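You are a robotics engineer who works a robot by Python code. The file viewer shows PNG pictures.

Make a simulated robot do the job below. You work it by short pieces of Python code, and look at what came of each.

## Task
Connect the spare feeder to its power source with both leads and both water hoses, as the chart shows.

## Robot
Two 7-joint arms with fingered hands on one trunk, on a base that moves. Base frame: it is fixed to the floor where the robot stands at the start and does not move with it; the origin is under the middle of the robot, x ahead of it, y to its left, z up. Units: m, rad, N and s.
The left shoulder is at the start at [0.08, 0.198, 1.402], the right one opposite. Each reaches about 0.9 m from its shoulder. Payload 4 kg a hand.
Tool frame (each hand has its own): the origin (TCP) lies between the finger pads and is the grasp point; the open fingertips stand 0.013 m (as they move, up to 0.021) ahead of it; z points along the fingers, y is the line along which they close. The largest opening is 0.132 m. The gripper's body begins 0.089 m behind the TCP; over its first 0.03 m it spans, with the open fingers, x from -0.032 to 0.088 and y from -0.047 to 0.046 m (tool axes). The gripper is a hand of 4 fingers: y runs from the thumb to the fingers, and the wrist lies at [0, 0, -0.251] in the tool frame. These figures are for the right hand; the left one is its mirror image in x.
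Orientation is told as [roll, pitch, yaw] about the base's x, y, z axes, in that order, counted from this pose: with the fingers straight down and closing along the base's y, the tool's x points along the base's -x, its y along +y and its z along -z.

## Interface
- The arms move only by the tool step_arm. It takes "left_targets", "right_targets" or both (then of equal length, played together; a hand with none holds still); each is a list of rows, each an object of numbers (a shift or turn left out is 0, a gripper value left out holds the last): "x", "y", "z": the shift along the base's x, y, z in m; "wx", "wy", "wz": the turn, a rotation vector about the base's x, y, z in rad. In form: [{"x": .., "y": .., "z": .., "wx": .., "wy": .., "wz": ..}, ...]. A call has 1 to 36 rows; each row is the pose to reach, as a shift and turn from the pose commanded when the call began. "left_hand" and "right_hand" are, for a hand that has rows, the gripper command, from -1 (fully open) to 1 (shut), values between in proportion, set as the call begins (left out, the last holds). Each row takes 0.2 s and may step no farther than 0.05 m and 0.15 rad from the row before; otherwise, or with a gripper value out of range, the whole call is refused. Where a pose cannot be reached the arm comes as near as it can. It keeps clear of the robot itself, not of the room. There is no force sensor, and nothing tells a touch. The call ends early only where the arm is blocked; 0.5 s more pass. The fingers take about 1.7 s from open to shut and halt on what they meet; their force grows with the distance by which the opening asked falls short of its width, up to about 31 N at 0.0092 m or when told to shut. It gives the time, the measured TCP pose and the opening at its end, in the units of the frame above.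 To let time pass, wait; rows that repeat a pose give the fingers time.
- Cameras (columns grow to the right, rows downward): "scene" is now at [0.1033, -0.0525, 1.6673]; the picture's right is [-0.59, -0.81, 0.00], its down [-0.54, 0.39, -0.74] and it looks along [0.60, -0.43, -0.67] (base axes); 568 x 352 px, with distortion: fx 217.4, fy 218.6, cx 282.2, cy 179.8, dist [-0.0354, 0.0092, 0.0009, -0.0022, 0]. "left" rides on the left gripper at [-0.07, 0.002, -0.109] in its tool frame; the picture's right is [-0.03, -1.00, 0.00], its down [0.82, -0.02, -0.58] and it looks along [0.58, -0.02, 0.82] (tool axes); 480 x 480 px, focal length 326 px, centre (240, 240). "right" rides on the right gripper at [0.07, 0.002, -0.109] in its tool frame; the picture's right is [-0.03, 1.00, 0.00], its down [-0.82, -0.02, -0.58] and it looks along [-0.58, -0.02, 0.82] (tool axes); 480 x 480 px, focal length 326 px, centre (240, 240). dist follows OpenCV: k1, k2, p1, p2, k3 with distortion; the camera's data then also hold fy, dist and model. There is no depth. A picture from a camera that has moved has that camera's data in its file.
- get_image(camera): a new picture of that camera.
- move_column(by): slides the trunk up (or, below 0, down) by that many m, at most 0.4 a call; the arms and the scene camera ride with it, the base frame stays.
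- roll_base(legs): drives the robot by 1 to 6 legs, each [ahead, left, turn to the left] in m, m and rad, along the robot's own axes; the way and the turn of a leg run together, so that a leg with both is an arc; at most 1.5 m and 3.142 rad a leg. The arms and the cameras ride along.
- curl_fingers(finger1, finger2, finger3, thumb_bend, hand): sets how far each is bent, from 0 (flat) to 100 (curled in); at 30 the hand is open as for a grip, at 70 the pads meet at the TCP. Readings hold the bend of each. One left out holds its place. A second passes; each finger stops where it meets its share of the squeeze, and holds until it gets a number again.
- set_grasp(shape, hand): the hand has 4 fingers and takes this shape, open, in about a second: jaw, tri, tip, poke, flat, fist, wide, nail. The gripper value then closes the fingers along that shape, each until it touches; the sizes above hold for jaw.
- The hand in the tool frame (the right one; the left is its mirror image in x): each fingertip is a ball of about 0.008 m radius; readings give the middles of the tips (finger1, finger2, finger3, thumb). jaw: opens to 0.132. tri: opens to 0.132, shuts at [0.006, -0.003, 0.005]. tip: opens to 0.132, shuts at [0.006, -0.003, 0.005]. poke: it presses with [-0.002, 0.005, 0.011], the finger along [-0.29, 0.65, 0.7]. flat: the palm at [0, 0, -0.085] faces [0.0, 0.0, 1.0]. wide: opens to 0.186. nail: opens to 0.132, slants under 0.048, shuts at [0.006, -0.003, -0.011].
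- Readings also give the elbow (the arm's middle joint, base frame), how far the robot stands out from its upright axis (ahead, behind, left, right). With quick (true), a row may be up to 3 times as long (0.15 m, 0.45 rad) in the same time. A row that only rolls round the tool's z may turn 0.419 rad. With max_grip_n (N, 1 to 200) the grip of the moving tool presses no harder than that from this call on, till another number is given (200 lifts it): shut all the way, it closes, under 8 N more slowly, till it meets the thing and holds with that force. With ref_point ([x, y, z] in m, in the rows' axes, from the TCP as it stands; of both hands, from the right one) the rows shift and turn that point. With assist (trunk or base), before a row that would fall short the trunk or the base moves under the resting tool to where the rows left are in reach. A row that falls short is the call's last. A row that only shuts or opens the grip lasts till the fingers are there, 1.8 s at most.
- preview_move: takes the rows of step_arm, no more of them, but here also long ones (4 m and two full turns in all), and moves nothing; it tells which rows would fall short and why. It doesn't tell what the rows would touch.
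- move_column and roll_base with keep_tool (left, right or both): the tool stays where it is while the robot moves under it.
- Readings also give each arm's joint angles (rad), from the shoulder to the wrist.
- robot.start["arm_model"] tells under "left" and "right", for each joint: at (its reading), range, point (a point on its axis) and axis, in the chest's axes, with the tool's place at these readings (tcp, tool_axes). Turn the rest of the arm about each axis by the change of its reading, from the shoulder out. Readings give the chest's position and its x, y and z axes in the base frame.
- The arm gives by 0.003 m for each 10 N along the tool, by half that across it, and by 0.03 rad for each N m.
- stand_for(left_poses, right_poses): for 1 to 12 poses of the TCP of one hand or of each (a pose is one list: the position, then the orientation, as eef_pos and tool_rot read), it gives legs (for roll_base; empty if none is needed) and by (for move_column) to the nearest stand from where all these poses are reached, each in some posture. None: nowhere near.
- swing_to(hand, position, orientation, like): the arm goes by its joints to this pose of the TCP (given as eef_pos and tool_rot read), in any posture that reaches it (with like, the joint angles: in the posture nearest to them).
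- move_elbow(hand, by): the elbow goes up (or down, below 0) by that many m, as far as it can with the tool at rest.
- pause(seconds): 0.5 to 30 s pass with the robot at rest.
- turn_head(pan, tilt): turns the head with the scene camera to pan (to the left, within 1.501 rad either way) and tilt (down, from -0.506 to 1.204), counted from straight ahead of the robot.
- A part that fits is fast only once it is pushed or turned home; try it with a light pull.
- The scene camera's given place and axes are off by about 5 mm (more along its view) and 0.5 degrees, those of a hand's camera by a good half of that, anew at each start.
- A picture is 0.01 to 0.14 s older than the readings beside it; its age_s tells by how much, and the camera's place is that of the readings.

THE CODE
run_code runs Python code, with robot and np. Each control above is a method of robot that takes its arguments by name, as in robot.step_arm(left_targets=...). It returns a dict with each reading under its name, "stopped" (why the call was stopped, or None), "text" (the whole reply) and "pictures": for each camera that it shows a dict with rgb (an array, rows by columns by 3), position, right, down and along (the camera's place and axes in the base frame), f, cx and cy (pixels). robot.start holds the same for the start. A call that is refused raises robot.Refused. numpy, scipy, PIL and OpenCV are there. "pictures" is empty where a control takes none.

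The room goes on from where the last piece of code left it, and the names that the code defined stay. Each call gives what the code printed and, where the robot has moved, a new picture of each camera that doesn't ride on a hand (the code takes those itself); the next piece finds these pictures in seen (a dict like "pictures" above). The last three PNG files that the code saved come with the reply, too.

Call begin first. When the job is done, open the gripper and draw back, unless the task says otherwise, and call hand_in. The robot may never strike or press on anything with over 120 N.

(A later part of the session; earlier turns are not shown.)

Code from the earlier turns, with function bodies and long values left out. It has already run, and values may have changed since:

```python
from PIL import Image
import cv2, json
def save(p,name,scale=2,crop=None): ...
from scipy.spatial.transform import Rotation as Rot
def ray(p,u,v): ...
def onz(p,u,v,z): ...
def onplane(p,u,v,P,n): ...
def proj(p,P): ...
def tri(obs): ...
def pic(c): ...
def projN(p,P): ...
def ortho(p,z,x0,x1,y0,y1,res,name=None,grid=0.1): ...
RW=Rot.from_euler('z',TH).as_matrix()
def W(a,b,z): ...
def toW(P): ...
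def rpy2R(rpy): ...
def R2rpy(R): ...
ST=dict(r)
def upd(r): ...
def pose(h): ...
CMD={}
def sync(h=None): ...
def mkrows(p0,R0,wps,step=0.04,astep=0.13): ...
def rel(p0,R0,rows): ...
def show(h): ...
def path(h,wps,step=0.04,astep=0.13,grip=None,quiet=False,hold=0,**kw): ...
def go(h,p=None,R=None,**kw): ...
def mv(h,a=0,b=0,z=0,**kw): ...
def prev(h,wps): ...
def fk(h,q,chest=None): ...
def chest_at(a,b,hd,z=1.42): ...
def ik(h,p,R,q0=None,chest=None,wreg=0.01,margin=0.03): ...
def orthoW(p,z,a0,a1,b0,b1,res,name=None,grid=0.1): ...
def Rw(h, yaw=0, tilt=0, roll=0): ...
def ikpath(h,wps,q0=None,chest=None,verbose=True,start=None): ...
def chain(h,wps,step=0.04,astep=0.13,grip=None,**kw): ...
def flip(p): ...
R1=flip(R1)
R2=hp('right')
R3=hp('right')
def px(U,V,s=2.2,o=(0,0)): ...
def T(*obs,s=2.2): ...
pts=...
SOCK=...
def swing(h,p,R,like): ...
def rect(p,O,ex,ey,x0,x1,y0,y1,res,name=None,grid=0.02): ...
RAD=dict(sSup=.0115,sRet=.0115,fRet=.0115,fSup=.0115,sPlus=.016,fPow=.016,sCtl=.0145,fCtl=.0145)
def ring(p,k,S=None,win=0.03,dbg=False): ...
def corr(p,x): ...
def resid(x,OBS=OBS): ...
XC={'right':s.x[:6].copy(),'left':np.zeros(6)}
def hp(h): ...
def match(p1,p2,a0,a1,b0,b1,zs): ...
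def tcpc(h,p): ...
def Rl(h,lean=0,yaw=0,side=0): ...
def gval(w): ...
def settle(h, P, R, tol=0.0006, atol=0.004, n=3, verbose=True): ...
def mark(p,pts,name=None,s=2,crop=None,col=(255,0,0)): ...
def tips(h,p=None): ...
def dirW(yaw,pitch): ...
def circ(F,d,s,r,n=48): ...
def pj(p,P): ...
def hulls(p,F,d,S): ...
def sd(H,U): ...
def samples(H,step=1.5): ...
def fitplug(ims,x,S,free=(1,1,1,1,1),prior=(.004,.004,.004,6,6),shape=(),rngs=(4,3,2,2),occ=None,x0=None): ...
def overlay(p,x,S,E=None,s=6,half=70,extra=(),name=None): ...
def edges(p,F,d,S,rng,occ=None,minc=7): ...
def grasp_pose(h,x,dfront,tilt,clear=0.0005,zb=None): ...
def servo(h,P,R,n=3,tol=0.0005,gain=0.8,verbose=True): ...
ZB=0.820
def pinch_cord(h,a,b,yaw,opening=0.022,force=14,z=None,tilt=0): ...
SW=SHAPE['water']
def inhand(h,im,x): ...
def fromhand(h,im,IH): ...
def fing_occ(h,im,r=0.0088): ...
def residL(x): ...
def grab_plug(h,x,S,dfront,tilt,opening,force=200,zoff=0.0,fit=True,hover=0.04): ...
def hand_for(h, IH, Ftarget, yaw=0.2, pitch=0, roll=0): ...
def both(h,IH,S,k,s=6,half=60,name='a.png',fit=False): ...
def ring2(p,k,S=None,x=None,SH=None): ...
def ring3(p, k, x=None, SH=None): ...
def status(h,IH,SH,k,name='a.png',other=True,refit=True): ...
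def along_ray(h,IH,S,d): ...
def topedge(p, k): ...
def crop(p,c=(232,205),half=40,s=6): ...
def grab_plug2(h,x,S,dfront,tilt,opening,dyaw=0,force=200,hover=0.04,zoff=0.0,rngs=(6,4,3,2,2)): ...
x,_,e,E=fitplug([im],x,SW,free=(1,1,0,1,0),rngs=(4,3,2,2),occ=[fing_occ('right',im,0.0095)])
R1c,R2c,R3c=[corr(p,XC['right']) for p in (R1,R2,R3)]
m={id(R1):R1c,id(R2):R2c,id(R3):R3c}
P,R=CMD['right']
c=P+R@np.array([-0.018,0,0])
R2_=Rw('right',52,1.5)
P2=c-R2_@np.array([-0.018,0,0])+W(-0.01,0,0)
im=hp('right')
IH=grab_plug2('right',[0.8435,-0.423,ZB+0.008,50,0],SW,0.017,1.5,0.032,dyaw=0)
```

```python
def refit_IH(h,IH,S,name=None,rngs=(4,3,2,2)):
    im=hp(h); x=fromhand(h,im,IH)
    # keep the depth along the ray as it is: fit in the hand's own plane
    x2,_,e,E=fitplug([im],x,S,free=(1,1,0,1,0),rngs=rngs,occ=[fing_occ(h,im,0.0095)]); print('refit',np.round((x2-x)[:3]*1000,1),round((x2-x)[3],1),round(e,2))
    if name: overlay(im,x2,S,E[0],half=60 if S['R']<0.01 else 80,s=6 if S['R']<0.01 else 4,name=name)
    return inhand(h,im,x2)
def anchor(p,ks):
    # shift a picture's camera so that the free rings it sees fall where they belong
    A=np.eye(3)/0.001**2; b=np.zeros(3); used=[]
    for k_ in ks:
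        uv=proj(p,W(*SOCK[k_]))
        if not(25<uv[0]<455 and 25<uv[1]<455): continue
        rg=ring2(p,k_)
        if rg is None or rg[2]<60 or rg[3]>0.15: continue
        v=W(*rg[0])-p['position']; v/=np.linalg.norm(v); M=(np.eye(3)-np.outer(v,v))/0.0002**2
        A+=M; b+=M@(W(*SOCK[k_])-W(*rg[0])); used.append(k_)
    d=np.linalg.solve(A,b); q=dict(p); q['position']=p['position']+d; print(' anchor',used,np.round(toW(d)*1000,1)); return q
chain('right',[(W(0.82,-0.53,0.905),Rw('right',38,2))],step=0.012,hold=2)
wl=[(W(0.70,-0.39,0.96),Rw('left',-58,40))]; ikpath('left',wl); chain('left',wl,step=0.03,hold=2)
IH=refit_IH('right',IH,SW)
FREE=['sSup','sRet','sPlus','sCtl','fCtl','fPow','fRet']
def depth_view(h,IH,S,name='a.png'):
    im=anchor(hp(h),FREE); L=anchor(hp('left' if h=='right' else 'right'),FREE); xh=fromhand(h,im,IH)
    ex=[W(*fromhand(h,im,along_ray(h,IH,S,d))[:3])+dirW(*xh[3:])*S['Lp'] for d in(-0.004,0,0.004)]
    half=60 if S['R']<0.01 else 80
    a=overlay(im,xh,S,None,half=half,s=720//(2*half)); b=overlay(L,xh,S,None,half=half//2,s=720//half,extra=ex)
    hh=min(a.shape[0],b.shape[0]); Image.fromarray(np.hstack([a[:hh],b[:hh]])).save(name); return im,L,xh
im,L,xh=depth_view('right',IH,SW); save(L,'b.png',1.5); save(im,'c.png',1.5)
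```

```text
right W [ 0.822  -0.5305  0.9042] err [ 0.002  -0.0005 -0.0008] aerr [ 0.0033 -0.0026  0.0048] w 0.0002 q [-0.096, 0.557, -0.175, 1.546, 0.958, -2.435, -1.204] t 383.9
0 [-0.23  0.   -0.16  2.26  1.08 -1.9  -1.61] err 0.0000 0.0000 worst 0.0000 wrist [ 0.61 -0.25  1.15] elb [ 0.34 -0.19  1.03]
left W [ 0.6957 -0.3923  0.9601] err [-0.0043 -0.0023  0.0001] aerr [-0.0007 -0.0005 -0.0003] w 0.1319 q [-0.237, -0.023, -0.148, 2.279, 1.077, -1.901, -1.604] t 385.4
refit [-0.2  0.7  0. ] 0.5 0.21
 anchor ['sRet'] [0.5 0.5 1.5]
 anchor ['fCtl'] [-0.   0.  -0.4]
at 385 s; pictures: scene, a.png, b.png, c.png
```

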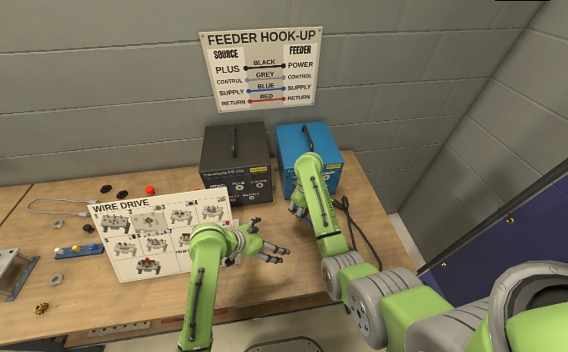

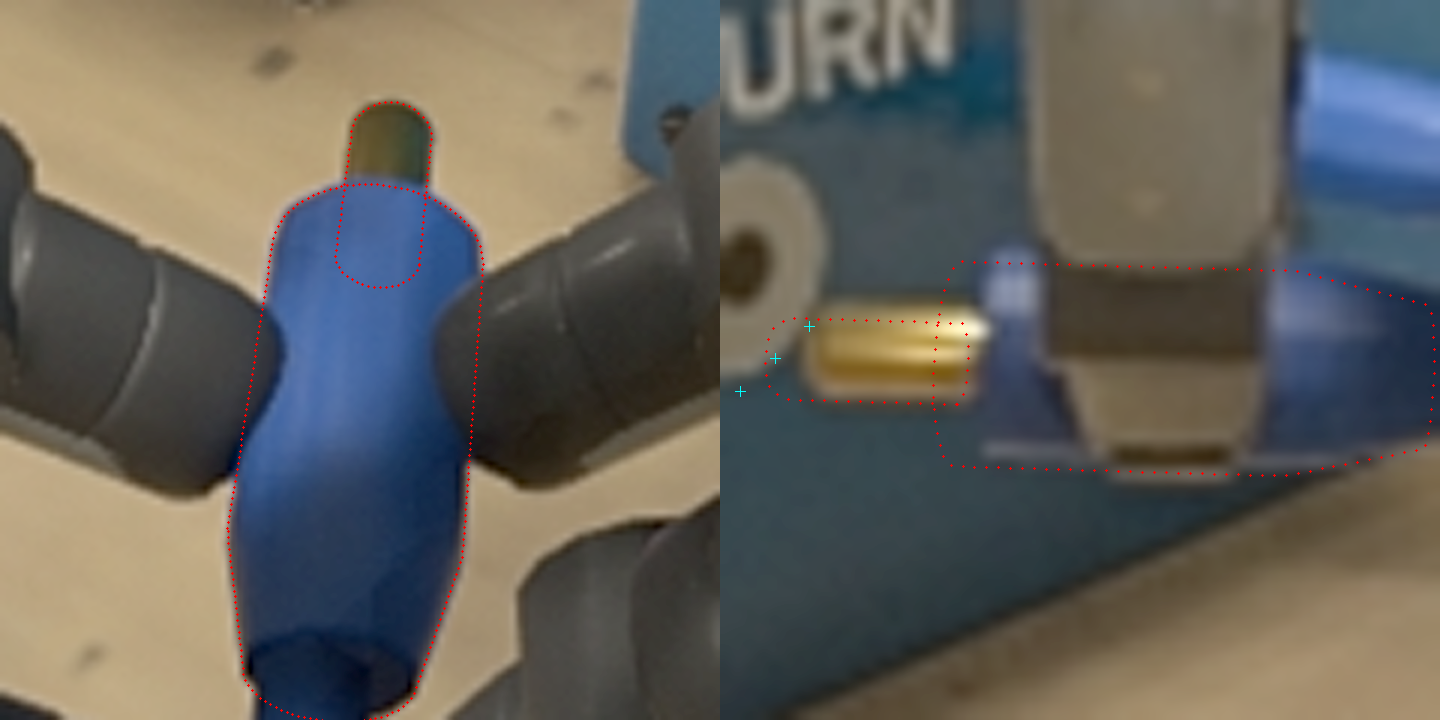

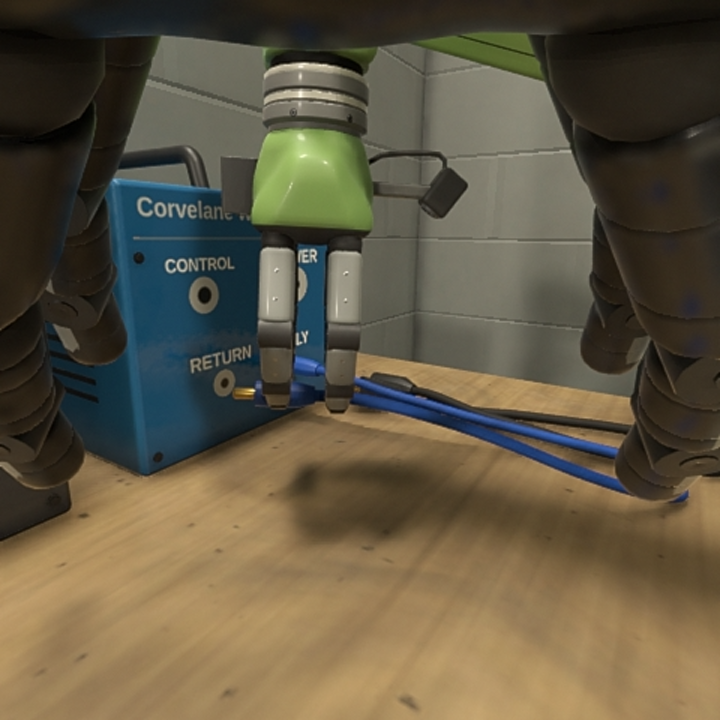

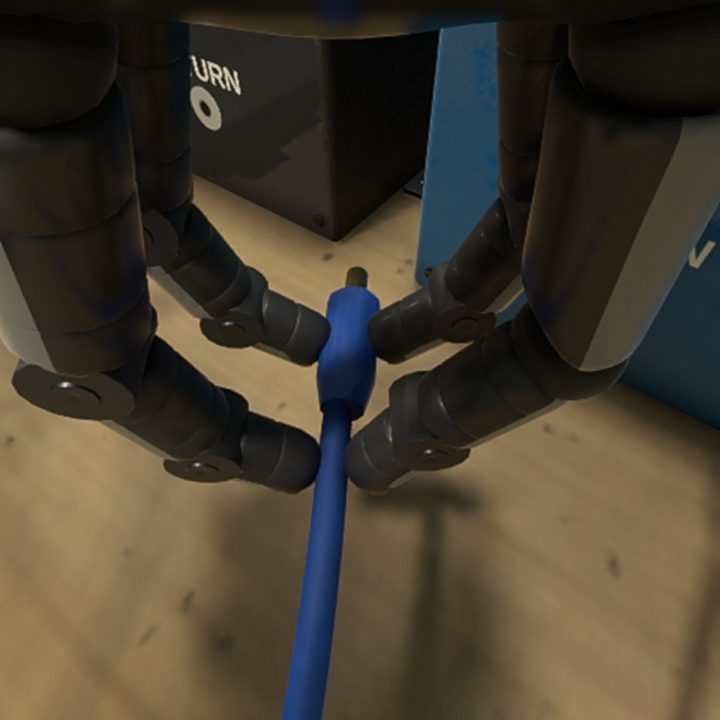

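```python
IH=along_ray('right',IH,SW,0.0023)
def hand_spheres(h,P,R,opening=0.01,q=None,chest=None):
    o=opening/2; L=[]; sg=1 if h=='right' else -1
    for sx in(-1,1):
        for sy in(-1,1):
            pl=[(0.008+o,0.005,0.0085),(0.028+o*0.8,-0.012,0.011),(0.047+o*0.45,-0.042,0.0115),(0.033,-0.088,0.011)]
            for a,b in zip(pl[:-1],pl[1:]):
                for t in np.linspace(0,1,5): y,z,r=np.array(a)*(1-t)+np.array(b)*t; L.append((sx*0.018,sy*y,z,r,0))
    for xx in np.linspace(-0.024,0.024,4):
        for yy in np.linspace(-0.037,0.037,5):
            for zz in(-0.097,-0.115): L.append((xx,yy,zz,0.011,1))
    for zz in np.linspace(-0.135,-0.23,6): L.append((0,0,zz,0.038,2))
    L+= [(0,0,-0.251,0.055,2),(sg*0.077,0,-0.12,0.02,3),(sg*0.05,0,-0.125,0.018,3),(sg*0.07,0,-0.135,0.012,3)]
    L=np.array(L); C=P+L[:,:3]@R.T; rad=L[:,3]; lab=L[:,4]
    if q is not None:
        J=fk(h,q,chest)[2]
        ex=[(J[5]*(1-t)+J[4]*t,0.05) for t in np.linspace(0.15,1,7)]+[(J[4]*(1-t)+J[3]*t,0.06) for t in np.linspace(0.3,1,3)]+[(J[3]*(1-t)+J[2]*t,0.07) for t in np.linspace(0,1,4)]
        C=np.vstack([C,[e[0] for e in ex]]); rad=np.r_[rad,[e[1] for e in ex]]; lab=np.r_[lab,[4]*len(ex)]
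    return C@RW,rad,lab
def dbox(C,lo,hi): return np.linalg.norm(np.maximum(np.maximum(np.array(lo)-C,C-np.array(hi)),0),axis=1)
def dcard(C):
    a=np.array([0.683,0.822]); b=np.array([0.832,1.086]); Q=C[:,[0,2]]; t=np.clip((Q-a)@(b-a)/((b-a)@(b-a)),0,1)
    d2=np.linalg.norm(Q-a-t[:,None]*(b-a),axis=1); db=np.maximum(np.maximum(-0.281-C[:,1],C[:,1]-0.135),0); return np.hypot(np.maximum(d2-0.004,0),db)
OBST=dict(card=dcard,src=lambda C:dbox(C,(0.9355,-0.432,0.8),(1.2,-0.172,1.06)),fdr=lambda C:dbox(C,(0.9365,-0.72,0.8),(1.2,-0.48,1.032)),
  bench=lambda C:dbox(C,(0.535,-0.92,0.78),(1.22,2.0,0.82)),strut=lambda C:dbox(C,(0.74,-0.196,0.8),(0.86,0.05,0.9)))
NAMES=['finger','palm','wrist','cam','arm']
def clear(h,P,R,opening=0.01,q=None,chest=None):
    C,r,lab=hand_spheres(h,P,R,opening,q,chest); out={}
    for n,f in OBST.items():
        d=f(C)-r; i=d.argmin(); out[n]=(round(float(d[i]),3),NAMES[int(lab[i])])
    return out
def check(h,wps,opening=0.01,start=None,q0=None,chest=None):
    q=np.array(ST[h+'_joint angles'] if q0 is None else q0); st=CMD[h] if start is None else start; ok=True
    for i,w in enumerate(wps):
        best={}; worst=0
        for p,R in mkrows(*st,[w],0.025,0.15):
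            q,ep,ea=ik(h,p,R,q,chest); worst=max(worst,ep+0.1*ea)
            for n,v in clear(h,p,R,opening,q,chest).items():
                if n not in best or v[0]<best[n][0]: best[n]=v
        st=(p,R); print(i,np.round(q,2),'ik %.4f'%worst,{n:v for n,v in best.items() if v[0]<0.06})
        ok&=worst<0.003 and min(v[0] for v in best.values())>0
    return ok
k='sSup'; Sk=SOCK[k]; print(IH)
for roll in (25,35,45):
    print('roll',roll)
    wps=[hand_for('right',IH,Sk-[0.065,0.13,-0.02],yaw=15,pitch=1.5,roll=roll*0.6),hand_for('right',IH,Sk-[0.04,0.06,-0.005],yaw=0,pitch=1.5,roll=roll),hand_for('right',IH,Sk-[0.035,0,0],yaw=-1,pitch=1.5,roll=roll),hand_for('right',IH,Sk,yaw=-1,pitch=1.5,roll=roll)]
    check('right',wps)
```

```text
(array([-0.0336,  0.0004,  0.0071]), array([-0.9939, -0.1079,  0.0227]))
roll 25
0 [-0.21  0.7  -0.21  1.32  1.05 -2.2  -0.9 ] ik 0.0000 {'src': (0.052, 'palm'), 'fdr': (0.051, 'palm')}
1 [-0.28  0.77 -0.25  1.15  0.98 -1.81 -0.83] ik 0.0000 {'src': (0.039, 'palm'), 'fdr': (0.054, 'palm'), 'bench': (0.045, 'finger')}
2 [-0.38  0.88 -0.27  0.96  0.88 -1.63 -0.84] ik 0.0000 {'card': (0.023, 'cam'), 'src': (0.036, 'palm'), 'bench': (0.04, 'finger'), 'strut': (0.038, 'finger')}
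3 [-0.36  1.16 -0.22  0.34  0.8  -1.3  -1.11] ik 0.0006 {'card': (0.027, 'cam'), 'src': (0.001, 'palm'), 'bench': (0.04, 'finger'), 'strut': (0.038, 'finger')}
roll 35
0 [-0.16  0.71 -0.22  1.29  1.14 -2.18 -0.95] ik 0.0000 {'src': (0.053, 'finger'), 'fdr': (0.046, 'palm')}
1 [-0.21  0.75 -0.27  1.14  1.13 -1.74 -0.96] ik 0.0000 {'src': (0.039, 'palm'), 'fdr': (0.047, 'palm'), 'bench': (0.042, 'finger')}
2 [-0.32  0.84 -0.28  0.98  1.04 -1.56 -0.98] ik 0.0000 {'card': (0.038, 'palm'), 'src': (0.031, 'wrist'), 'fdr': (0.05, 'wrist'), 'bench': (0.037, 'finger'), 'strut': (0.043, 'finger')}
3 [-0.3   1.09 -0.25  0.44  1.   -1.31 -1.24] ik 0.0001 {'card': (0.046, 'cam'), 'src': (-0.002, 'wrist'), 'fdr': (0.043, 'wrist'), 'bench': (0.037, 'finger'), 'strut': (0.043, 'finger')}
roll 45
0 [-0.12  0.73 -0.24  1.24  1.23 -2.15 -1.  ] ik 0.0000 {'src': (0.053, 'finger'), 'fdr': (0.042, 'palm'), 'bench': (0.059, 'finger')}
1 [-0.14  0.75 -0.29  1.06  1.29 -1.67 -1.13] ik 0.0000 {'src': (0.038, 'palm'), 'fdr': (0.034, 'wrist'), 'bench': (0.035, 'finger')}
2 [-0.26  0.83 -0.3   0.92  1.22 -1.49 -1.16] ik 0.0000 {'card': (0.052, 'palm'), 'src': (0.029, 'wrist'), 'fdr': (0.033, 'wrist'), 'bench': (0.03, 'finger'), 'strut': (0.048, 'finger')}
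3 [-0.24  1.07 -0.21  0.33  1.22 -1.26 -1.46] ik 0.0037 {'src': (-0.006, 'wrist'), 'fdr': (0.008, 'wrist'), 'bench': (0.03, 'finger'), 'strut': (0.048, 'finger')}
at 385 s; pictures: none, as the robot has not moved
```

```python
wl=[(W(0.68,-0.33,1.12),Rw('left',-45,45)),(W(0.74,-0.15,1.25),Rw('left',-20,55))]
if check('left',wl,opening=0.132): chain('left',wl)
r=upd(robot.roll_base(legs=[[0.0,0.09,0]],keep_tool='right')); print(toW(ST['chest position']))
r=upd(robot.move_column(by=-0.04,keep_tool='right')); print(toW(ST['chest position'])); show('right'); sync(); show('left')
def hand_for2(h,IH,F,roll=0,up=2.0,side=0.0,yaw=0.2):
    c,s_=np.cos(np.radians(roll)),np.sin(np.radians(roll))
    return hand_for(h,IH,F,yaw=yaw-up*s_+side*c,pitch=up*c+side*s_,roll=roll)
kw=dict(roll=26,up=2.3,side=-1.5)
wps=[hand_for('right',IH,Sk-[0.065,0.13,-0.02],yaw=15,pitch=1.5,roll=15),hand_for2('right',IH,Sk-[0.04,0.06,-0.005],**kw),hand_for2('right',IH,Sk-[0.035,0,0],**kw),hand_for2('right',IH,Sk,**kw)]
check('right',wps)
```

```text
0 [-0.08 -0.08  0.27  2.49  1.57 -2.59 -0.84] ik 0.0000 {'card': (0.028, 'finger')}
1 [ 0.46 -0.01  0.77  2.18  1.93 -2.77 -0.53] ik 0.0000 {}
left W [ 0.7384 -0.1492  1.2491] err [-0.0016  0.0008 -0.0009] aerr [-0.0002 -0.0021 -0.0017] w 0.1319 q [0.48, -0.03, 0.794, 2.166, 1.923, -2.742, -0.56] t 388.3
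[ 0.256  -0.2943  1.3672]
[ 0.2555 -0.2943  1.3288]
right W [ 0.8243 -0.529   0.9048] err [ 0.0043  0.001  -0.0002] aerr [ 0.0032 -0.004   0.0088] w 0.0002 q [0.091, 0.567, -0.12, 1.588, 1.161, -2.677, -1.19] t 392.2
left W [ 0.7393 -0.0579  1.2089] err [0. 0. 0.] aerr [0. 0. 0.] w 0.1319 q [0.476, -0.028, 0.78, 2.178, 1.913, -2.735, -0.567] t 392.2
0 [-0.03  0.65 -0.14  1.43  1.29 -2.52 -0.8 ] ik 0.0000 {'src': (0.052, 'palm'), 'fdr': (0.05, 'palm')}
1 [-0.1   0.66 -0.18  1.36  1.17 -2.11 -0.72] ik 0.0000 {'card': (0.059, 'palm'), 'src': (0.042, 'palm'), 'fdr': (0.054, 'palm'), 'bench': (0.044, 'finger')}
2 [-0.21  0.72 -0.2   1.27  1.08 -1.97 -0.72] ik 0.0000 {'card': (0.022, 'cam'), 'src': (0.037, 'palm'), 'bench': (0.039, 'finger'), 'strut': (0.037, 'finger')}
3 [-0.2   0.87 -0.23  1.04  1.01 -1.84 -0.84] ik 0.0000 {'card': (0.027, 'cam'), 'src': (0.002, 'palm'), 'bench': (0.039, 'finger'), 'strut': (0.037, 'finger')}
at 392 s; pictures: scene
```

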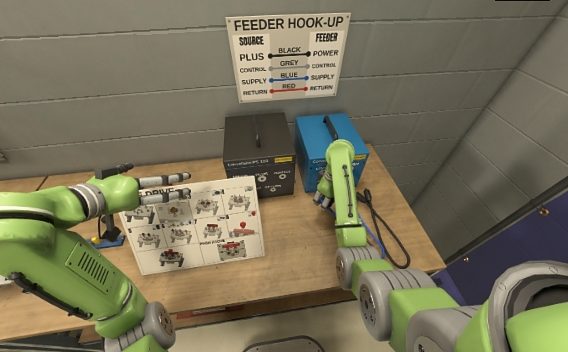

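```python
chain('right',wps[:2],step=0.012,astep=0.06,hold=1); i1=hp('right')
chain('right',wps[2:3],step=0.01,hold=3)
off=status('right',IH,SW,k,other=False); Image.fromarray(np.hstack([i1['rgb'],LAST['rgb']])).resize((1440,720)).save('b.png')
```

```text
right W [ 0.8596 -0.3263  0.8812] err [-0.0018  0.0005 -0.0035] aerr [-0.0005 -0.0028  0.0031] w 0.0002 q [-0.106, 0.625, -0.136, 1.356, 1.171, -2.112, -0.723] t 396.3
right W [ 0.8658 -0.2663  0.8774] err [-0.0006  0.0004 -0.0023] aerr [-0.0005 -0.0028  0.0061] w 0.0002 q [-0.218, 0.679, -0.147, 1.26, 1.075, -1.976, -0.723] t 398.3
 refit dx mm [0.6 0.5 0. ] dyaw 0.5 res 0.14 ring (array([-0. ,  1.4, -1.4]), 11.66, 90) camshift [ 1.6 -0.8  0.4]
 TIP-HOLE mm [-20.7  -1.1  -2.2] yaw,pitch [-1.8  1.5] tips [ 16.1  12.6 -10.9  -5.6] cmd-meas [0.7 0.8 2.6]
at 398 s; pictures: scene, a.png, b.png
```

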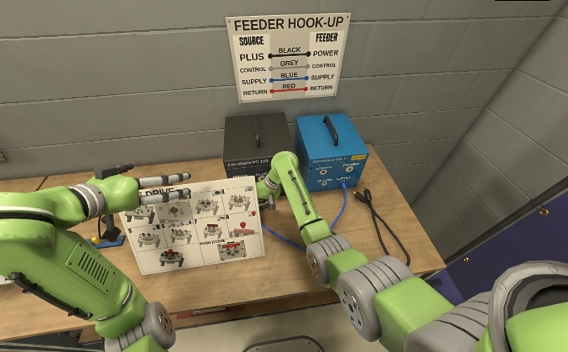

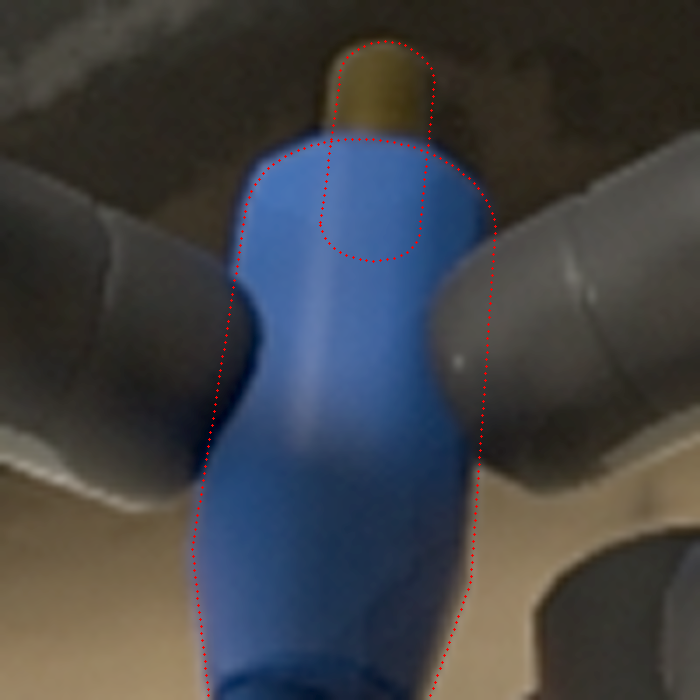

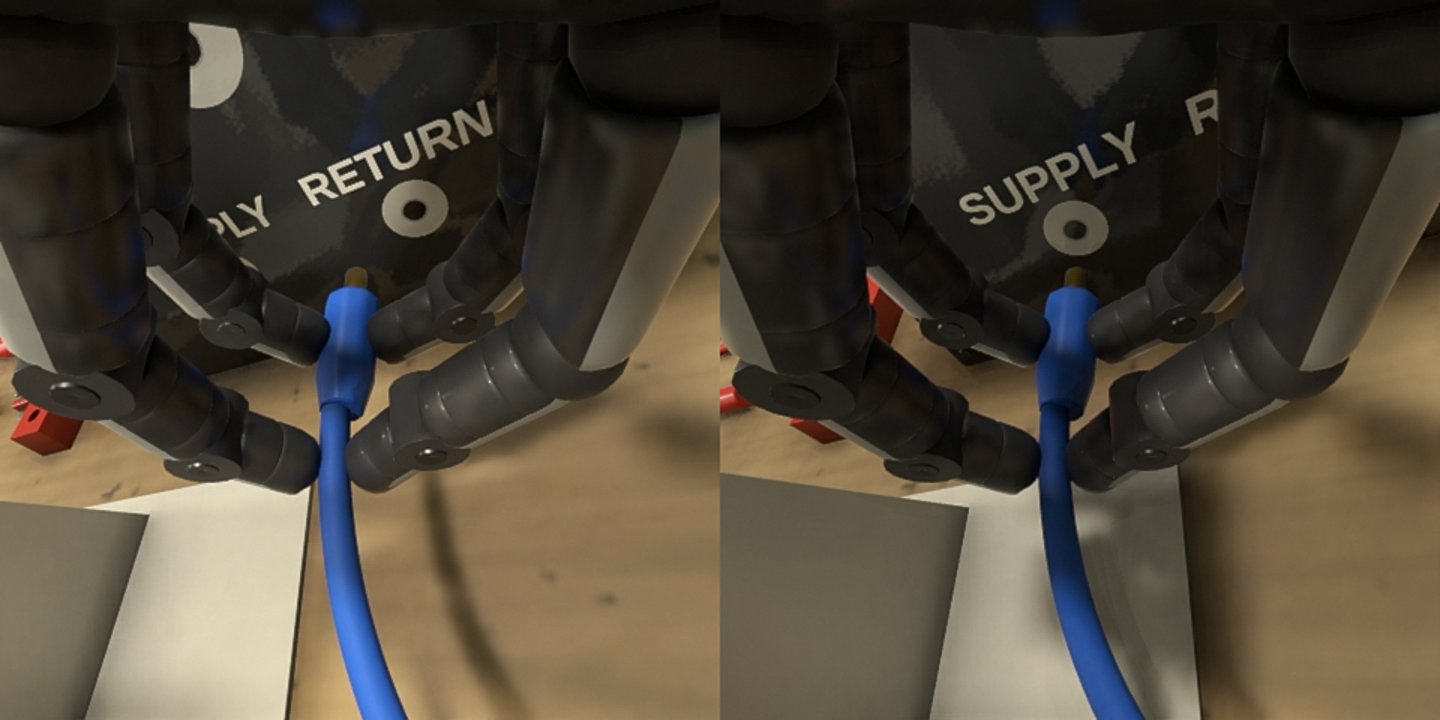

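```python
RAD.update(sSup=.01157,sRet=.01157,fSup=.01146,fRet=.01146)
def refit_in_hand(h,IH,S,im=None,rngs=(3,2,2)):
    # fit in the tool's own frame (sideways, lengthwise, yaw), whatever the hand's roll
    im=hp(h) if im is None else im; q=dict(im); p,R=tcpc(h,im); R0=Rw(h,0,1.5); D=R0@R.T
    q['position']=D@(im['position']-p); 
    for n in('right','down','along'): q[n]=D@im[n]
    x=fromhand(h,q,IH); x2,_,e,E=fitplug([q],x,S,free=(1,1,0,1,0),rngs=rngs,occ=[fing_occ(h,q,0.0095)])
    print(' in-hand change',np.round((x2-x)[:3]*1000,1),round((x2-x)[3],1),'res',round(e,2)); return inhand(h,q,x2)
def approach(h,IH,S,k,gaps,name='a.png',other=False):
    for g in gaps:
        off=status(h,IH,S,k,name=None,other=False,refit=False)
        mv(h,a=-off[0]-g,b=-off[1]*0.9,z=-off[2]*0.9,step=0.005,hold=3,quiet=True)
    return status(h,IH,S,k,name=name,other=other,refit=False)
IH=refit_in_hand('right',IH,SW)
off=approach('right',IH,SW,k,[0.008,0.003])
```

```text
in-hand change [0.5 0.3 0. ] 0.3 res 0.11
 ring (array([ 0. ,  1.4, -1.4]), 11.66, 90) camshift [ 0.9 -1.   0.8]
 TIP-HOLE mm [-21.   -1.   -1.6] yaw,pitch [-1.6  1.6] tips [ 16.1  12.6 -10.9  -5.6] cmd-meas [1.4 1.1 2.2]
 ring (array([ 0. ,  0.1, -0.3]), 11.52, 78) camshift [-0.5 -0.3  0.6]
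 TIP-HOLE mm [-6.8 -0.8 -0.7] yaw,pitch [-1.9  1.6] tips [ 16.1  12.6 -10.9  -5.6] cmd-meas [0.3 1.6 2.7]
 ring (array([ 0. , -0.6,  1.2]), 11.47, 73) camshift [-0.9  0.1 -0.5]
 TIP-HOLE mm [-2.8 -0.4  0.2] yaw,pitch [-1.8  1.6] tips [ 16.1  12.6 -10.9  -5.6] cmd-meas [0.  2.  2.4]
at 401 s; pictures: scene, a.png
```

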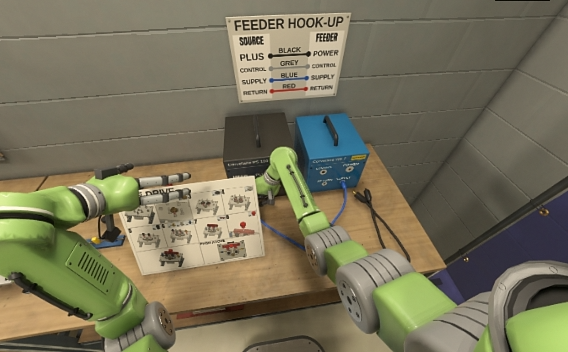

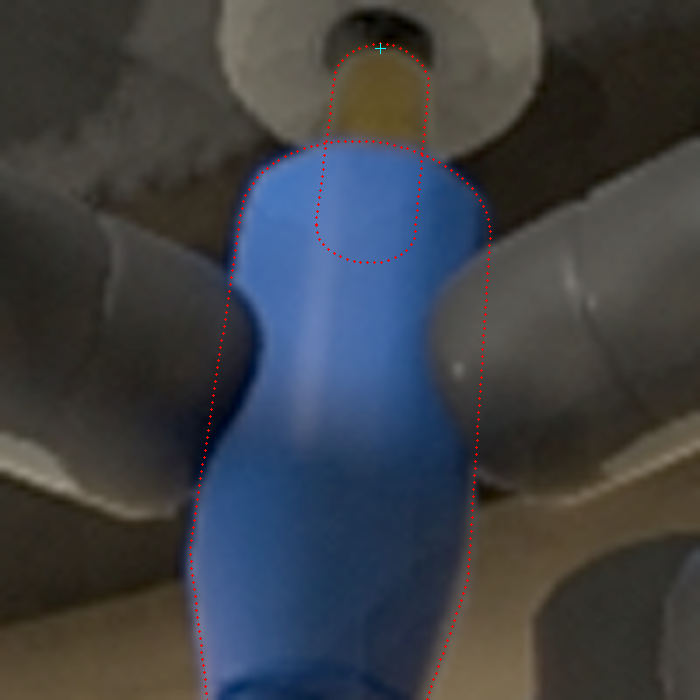

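```python
mv('right',a=0.003,b=0.0002,step=0.0015,hold=2,quiet=True); off=status('right',IH,SW,k,other=False,name=None); o1=LASTO
mv('right',a=0.005,step=0.0015,hold=2); off=status('right',IH,SW,k,other=False,name=None); o2=LASTO
Image.fromarray(np.hstack([o1,o2])).save('a.png')
```

```text
refit dx mm [-0.   0.1  0. ] dyaw -0.4 res 0.26 ring (array([ 0. ,  0.8, -0.2]), 11.52, 71) camshift [-0.5 -1.1  0.5]
 TIP-HOLE mm [-0.2  0.9  0. ] yaw,pitch [-1.9  1.6] tips [ 16.1  12.6 -10.9  -5.6] cmd-meas [0.5 0.8 2.6]
right W [ 0.8902 -0.2647  0.8798] err [-0.001   0.0002 -0.002 ] aerr [-0.0017  0.0002 -0.    ] w 0.0002 q [-0.211, 0.789, -0.168, 1.107, 1.033, -1.894, -0.791] t 402.9
 refit dx mm [-0.5 -0.4  0. ] dyaw -1.8 res 0.30 ring (array([ 0. , -0.7,  1.3]), 11.41, 64) camshift [-1.4  0.1 -0.2]
 TIP-HOLE mm [4.5 0.8 0.5] yaw,pitch [-1.9  1.6] tips [ 16.1  12.6 -10.9  -5.6] cmd-meas [0.8 0.9 2.1]
at 403 s; pictures: scene, a.png
```

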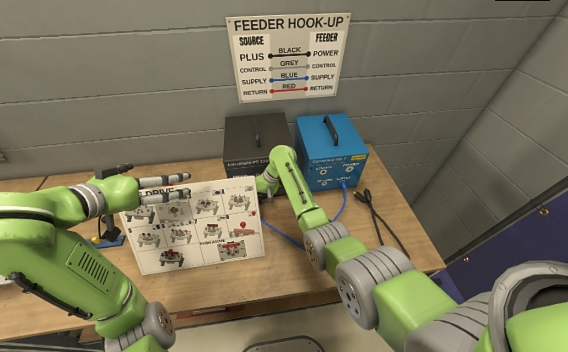

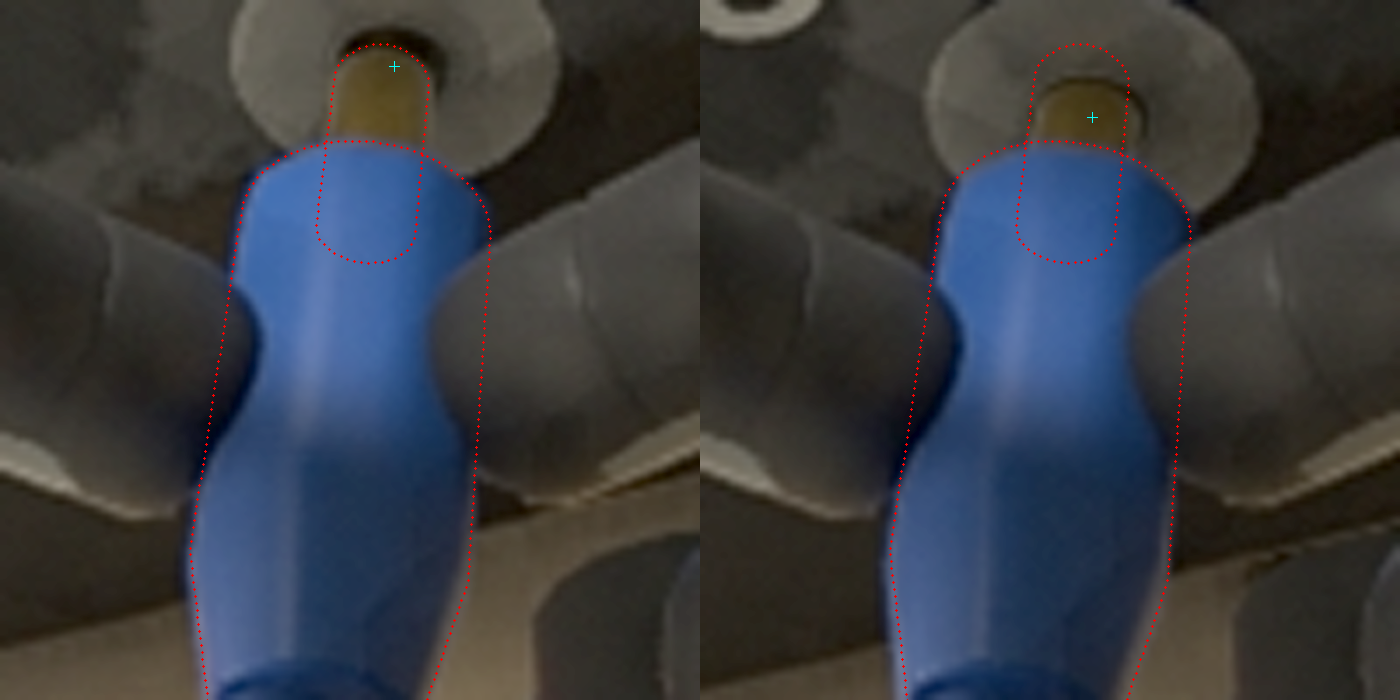

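```python
def push(h,IH,S,k,steps,stop=0.0138,maxlag=0.009,name='a.png'):
    os_=[]
    for d in steps:
        mv(h,a=d,step=0.001,hold=2,quiet=True)
        off=status(h,IH,S,k,name=None,other=False); os_.append(cv2.resize(LASTO,(480,480),interpolation=cv2.INTER_AREA))
        lag=toW(CMD[h][0]-pose(h)[0])[0]; print('  lag %.1f'%(lag*1000),'aerr',np.round(toW(Rot.from_matrix(pose(h)[1]@CMD[h][1].T).as_rotvec())*1000,1))
        if off[0]>stop or lag>maxlag: break
    while len(os_)%3: os_.append(os_[0]*0)
    Image.fromarray(np.vstack([np.hstack(os_[i:i+3]) for i in range(0,len(os_),3)])).save(name); return off
mv('right',b=-0.001,z=-0.0003,hold=1,quiet=True)
off=push('right',IH,SW,k,[0.004,0.004,0.003,0.002,0.002,0.002])
```

```text
refit dx mm [-0.4  0.2  0. ] dyaw -0.7 res 0.22 ring (array([ 0. ,  0.9, -0.8]), 11.53, 54) camshift [-0.4 -1.   1.1]
 TIP-HOLE mm [ 7.5 -0.2  0.6] yaw,pitch [-1.9  1.5] tips [ 16.1  13.6 -10.9  -5.6] cmd-meas [1.8 0.9 1.6]
  lag 1.1 aerr [-1.6 -1.8 -1. ]
 refit dx mm [-0.5  0.3  0. ] dyaw -0.5 res 0.22 ring (array([0. , 1.2, 0.9]), 11.46, 43) camshift [-0.9 -1.7 -0.1]
 TIP-HOLE mm [ 9.7 -0.3  0.4] yaw,pitch [-1.6  1.5] tips [ 16.1  13.6 -10.9  -5.6] cmd-meas [3.5 1.2 1.9]
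  lag 1.9 aerr [ 0.4 -0.7  3.1]
 refit dx mm [-0.7  0.2  0. ] dyaw -0.8 res 0.20 ring (array([ 0. , -1.4,  1.1]), 11.28, 40) camshift [-2.4  0.3  0.9]
 TIP-HOLE mm [11.   0.1  0.1] yaw,pitch [-1.7  1.4] tips [ 16.1  13.6 -10.9  -5.6] cmd-meas [5.2 0.7 2. ]
  lag 3.9 aerr [-0.7  0.2  3.1]
 refit dx mm [-0.8  0.1  0. ] dyaw -1.0 res 0.28 ring (array([0. , 0.3, 0.2]), 11.41, 39) camshift [-1.3 -0.9  1. ]
 TIP-HOLE mm [11.7 -0.1  0.3] yaw,pitch [-1.6  1.3] tips [ 16.1  13.6 -10.9  -5.6] cmd-meas [6.5 1.  1.8]
  lag 6.2 aerr [-1.8  3.2  2. ]
 refit dx mm [-0.9  0.3  0. ] dyaw -0.5 res 0.36 ring None camshift [0. 0. 0.]
 TIP-HOLE mm [16.4  0.7 -1.4] yaw,pitch [-1.5  1.4] tips [ 16.1  13.6 -10.7  -5.6] cmd-meas [3.9 0.4 3.6]
  lag 4.7 aerr [-0.7  0.2  5.1]
at 410 s; pictures: scene, a.png
```

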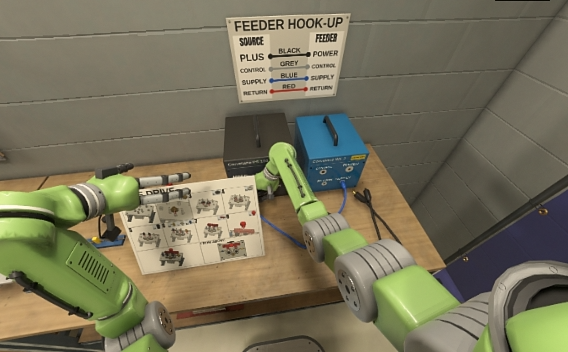

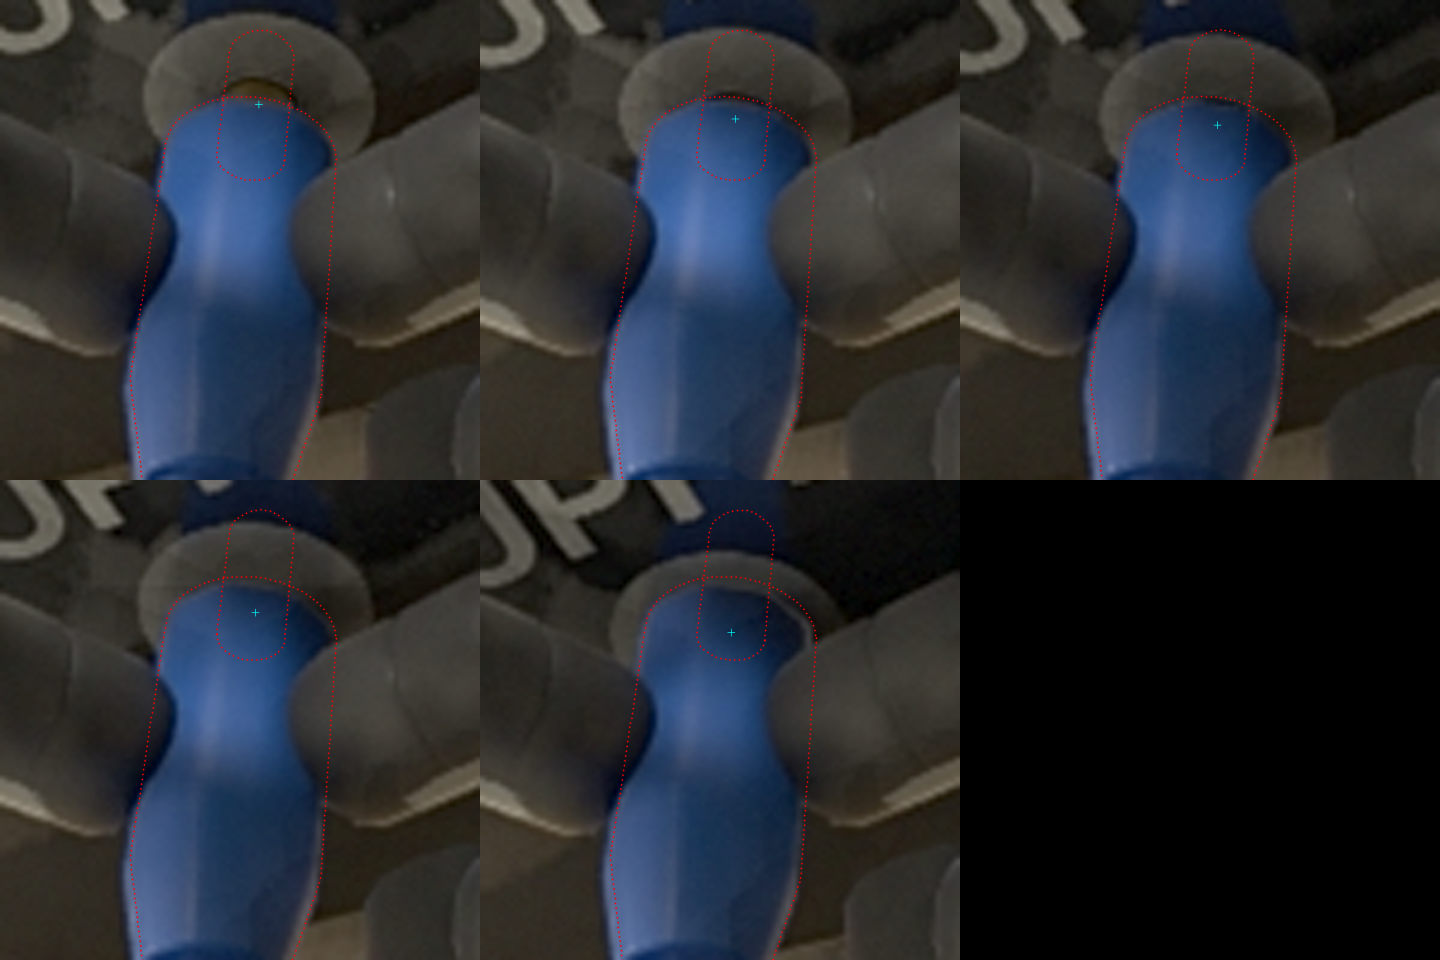

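```python
def pulltest(h,c=(235,205),half=40,name='a.png',press=0.0015):
    os_=[crop(hp(h),c,half,480//(2*half))]
    mv(h,a=press,step=0.001,hold=2,quiet=True); p0=toW(pose(h)[0])[0]; lag=toW(CMD[h][0])[0]-p0; os_.append(crop(hp(h),c,half,480//(2*half))); print('pressed: at %.4f lag %.1f'%(p0,lag*1000))
    mv(h,a=-lag-0.004,step=0.001,hold=3,quiet=True); p1=toW(pose(h)[0])[0]; print('pulled: at %.4f lag %.1f'%(p1,(toW(CMD[h][0])[0]-p1)*1000)); os_.append(crop(hp(h),c,half,480//(2*half)))
    mv(h,a=0.0035,step=0.001,hold=2,quiet=True)
    Image.fromarray(np.hstack(os_)).save(name)
pulltest('right')
P,R=CMD['right']
out=[(P+W(-0.008,0,0)-R[:,2]*0.035,R),(P+W(-0.03,-0.07,0.06),R),(W(0.80,-0.42,0.97),Rw('right',25,12,10))]
check('right',out,opening=0.036)
```

```text
pressed: at 0.9016 lag 6.1
pulled: at 0.9017 lag -4.1
0 [-0.18  0.77 -0.12  1.17  1.12 -2.05 -0.7 ] ik 0.0000 {'card': (0.034, 'cam'), 'src': (0.007, 'palm'), 'bench': (0.051, 'finger'), 'strut': (0.043, 'finger')}
1 [-0.08  0.66 -0.03  1.35  1.32 -2.32 -0.55] ik 0.0000 {'card': (0.04, 'palm'), 'src': (0.019, 'palm')}
2 [-0.02  0.18  0.56  1.46  1.54 -2.83 -0.56] ik 0.0000 {'card': (0.04, 'finger'), 'src': (0.044, 'finger')}
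at 415 s; pictures: scene, a.png
```

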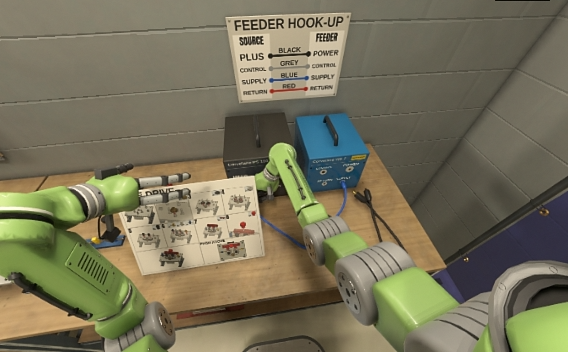

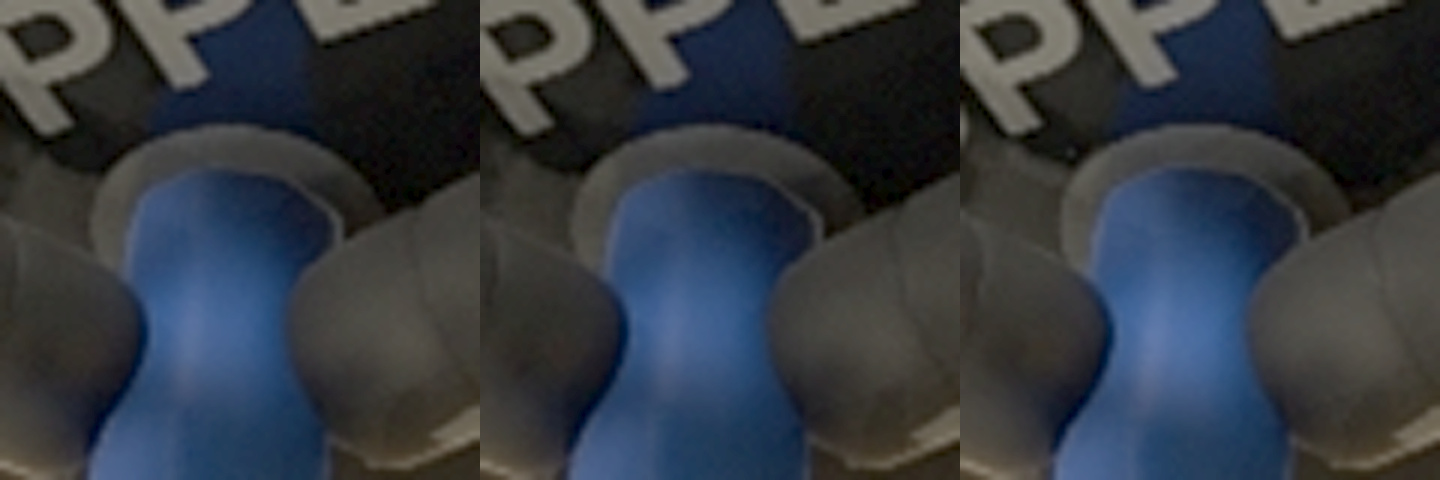

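```python
go('right',grip=gval(0.044),hold=5,quiet=True); i1=hp('right')
chain('right',out[:1],step=0.008,hold=1); i2=hp('right')
Image.fromarray(np.hstack([i1['rgb'],i2['rgb']])).resize((1440,720)).save('a.png')
```

```text
right W [ 0.8922 -0.2818  0.91  ] err [ 0.0013 -0.0006 -0.0029] aerr [-0.0006 -0.0018 -0.0029] w 0.0448 q [-0.182, 0.757, -0.112, 1.18, 1.117, -2.039, -0.698] t 418.7
at 419 s; pictures: scene, a.png
```

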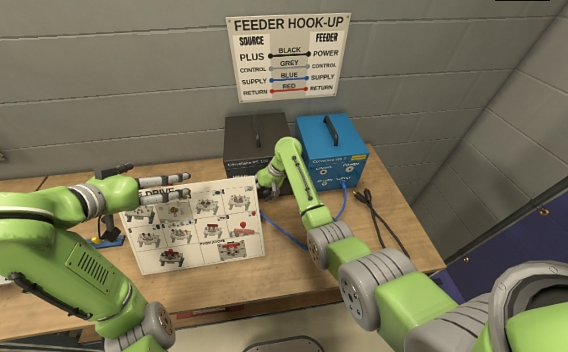

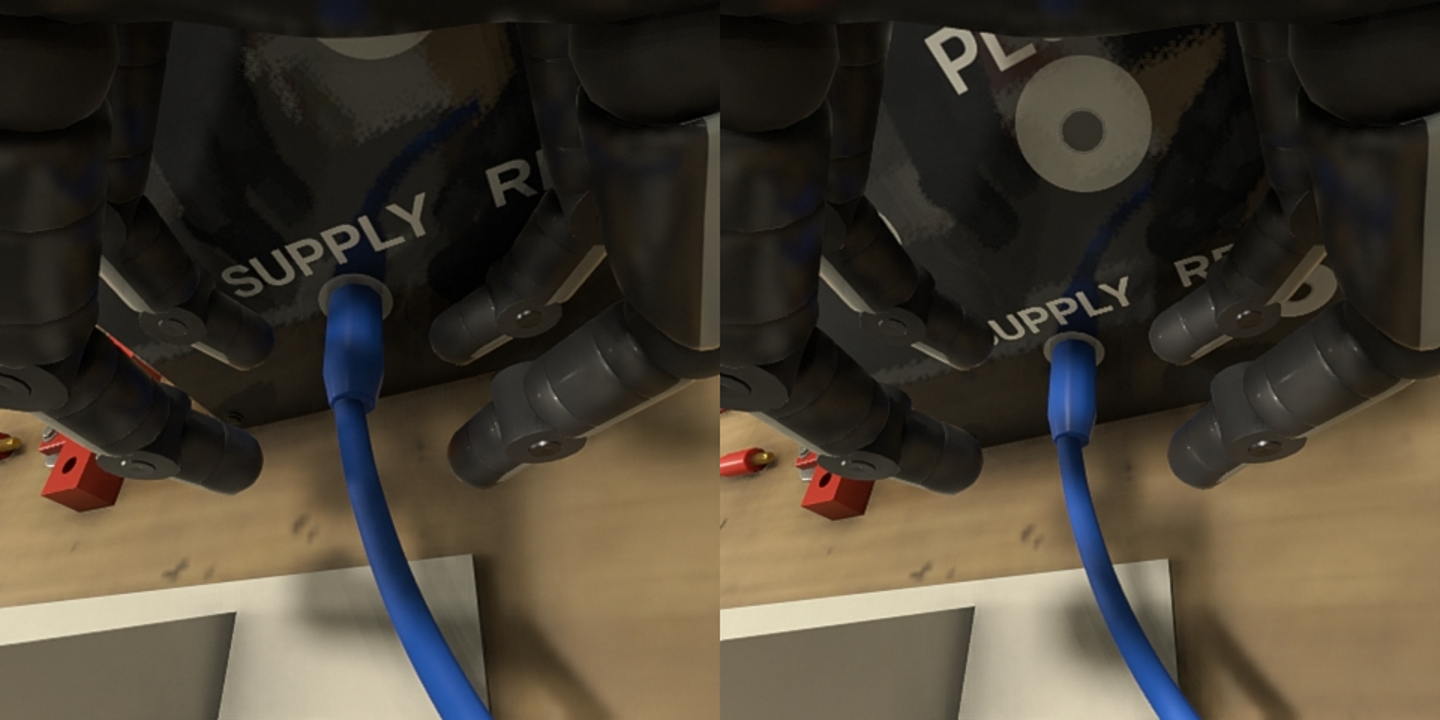

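```python
chain('right',out[1:],step=0.02,hold=1); i1=hp('right'); save(i1,'a.png',1.5)
wr=[(W(0.76,-0.50,1.05),Rw('right',5,25)),(W(0.76,-0.50,1.18),Rw('right',0,45))]
if check('right',wr,0.044): chain('right',wr)
r=upd(robot.move_column(by=0.08)); sync(); print(toW(ST['chest position']))
wl=[(W(0.90,0.0,1.25),Rw('left',0,20))]
if check('left',wl,0.132): chain('left',wl,hold=2)
L4=hp('left'); save(L4,'b.png',2)
```

```text
right W [ 0.7999 -0.4199  0.9684] err [-0.0001  0.0001 -0.0016] aerr [-0.0025  0.0024 -0.0007] w 0.0448 q [-0.026, 0.178, 0.559, 1.473, 1.587, -2.882, -0.499] t 421.3
0 [ 0.06 -0.18  0.9   1.76  1.34 -2.83 -0.4 ] ik 0.0000 {}
1 [ 0.04 -0.17  1.03  1.97  1.28 -2.81 -0.33] ik 0.0000 {}
right W [ 0.7607 -0.4981  1.1766] err [ 0.0007  0.0019 -0.0034] aerr [ 0.0035 -0.0026  0.0015] w 0.0448 q [0.028, -0.314, 1.119, 1.927, 1.03, -2.531, -0.572] t 423.4
[ 0.2533 -0.2937  1.4172]
0 [ 0.19  0.55  0.88  0.96  1.34 -2.83 -0.46] ik 0.0000 {}
left W [0.9003 0.0007 1.2517] err [0.0003 0.0007 0.0017] aerr [ 0.0009 -0.0039  0.0038] w 0.1319 q [0.197, 0.487, 0.93, 0.953, 1.237, -2.717, -0.559] t 427.5
at 428 s; pictures: scene, a.png, b.png
```

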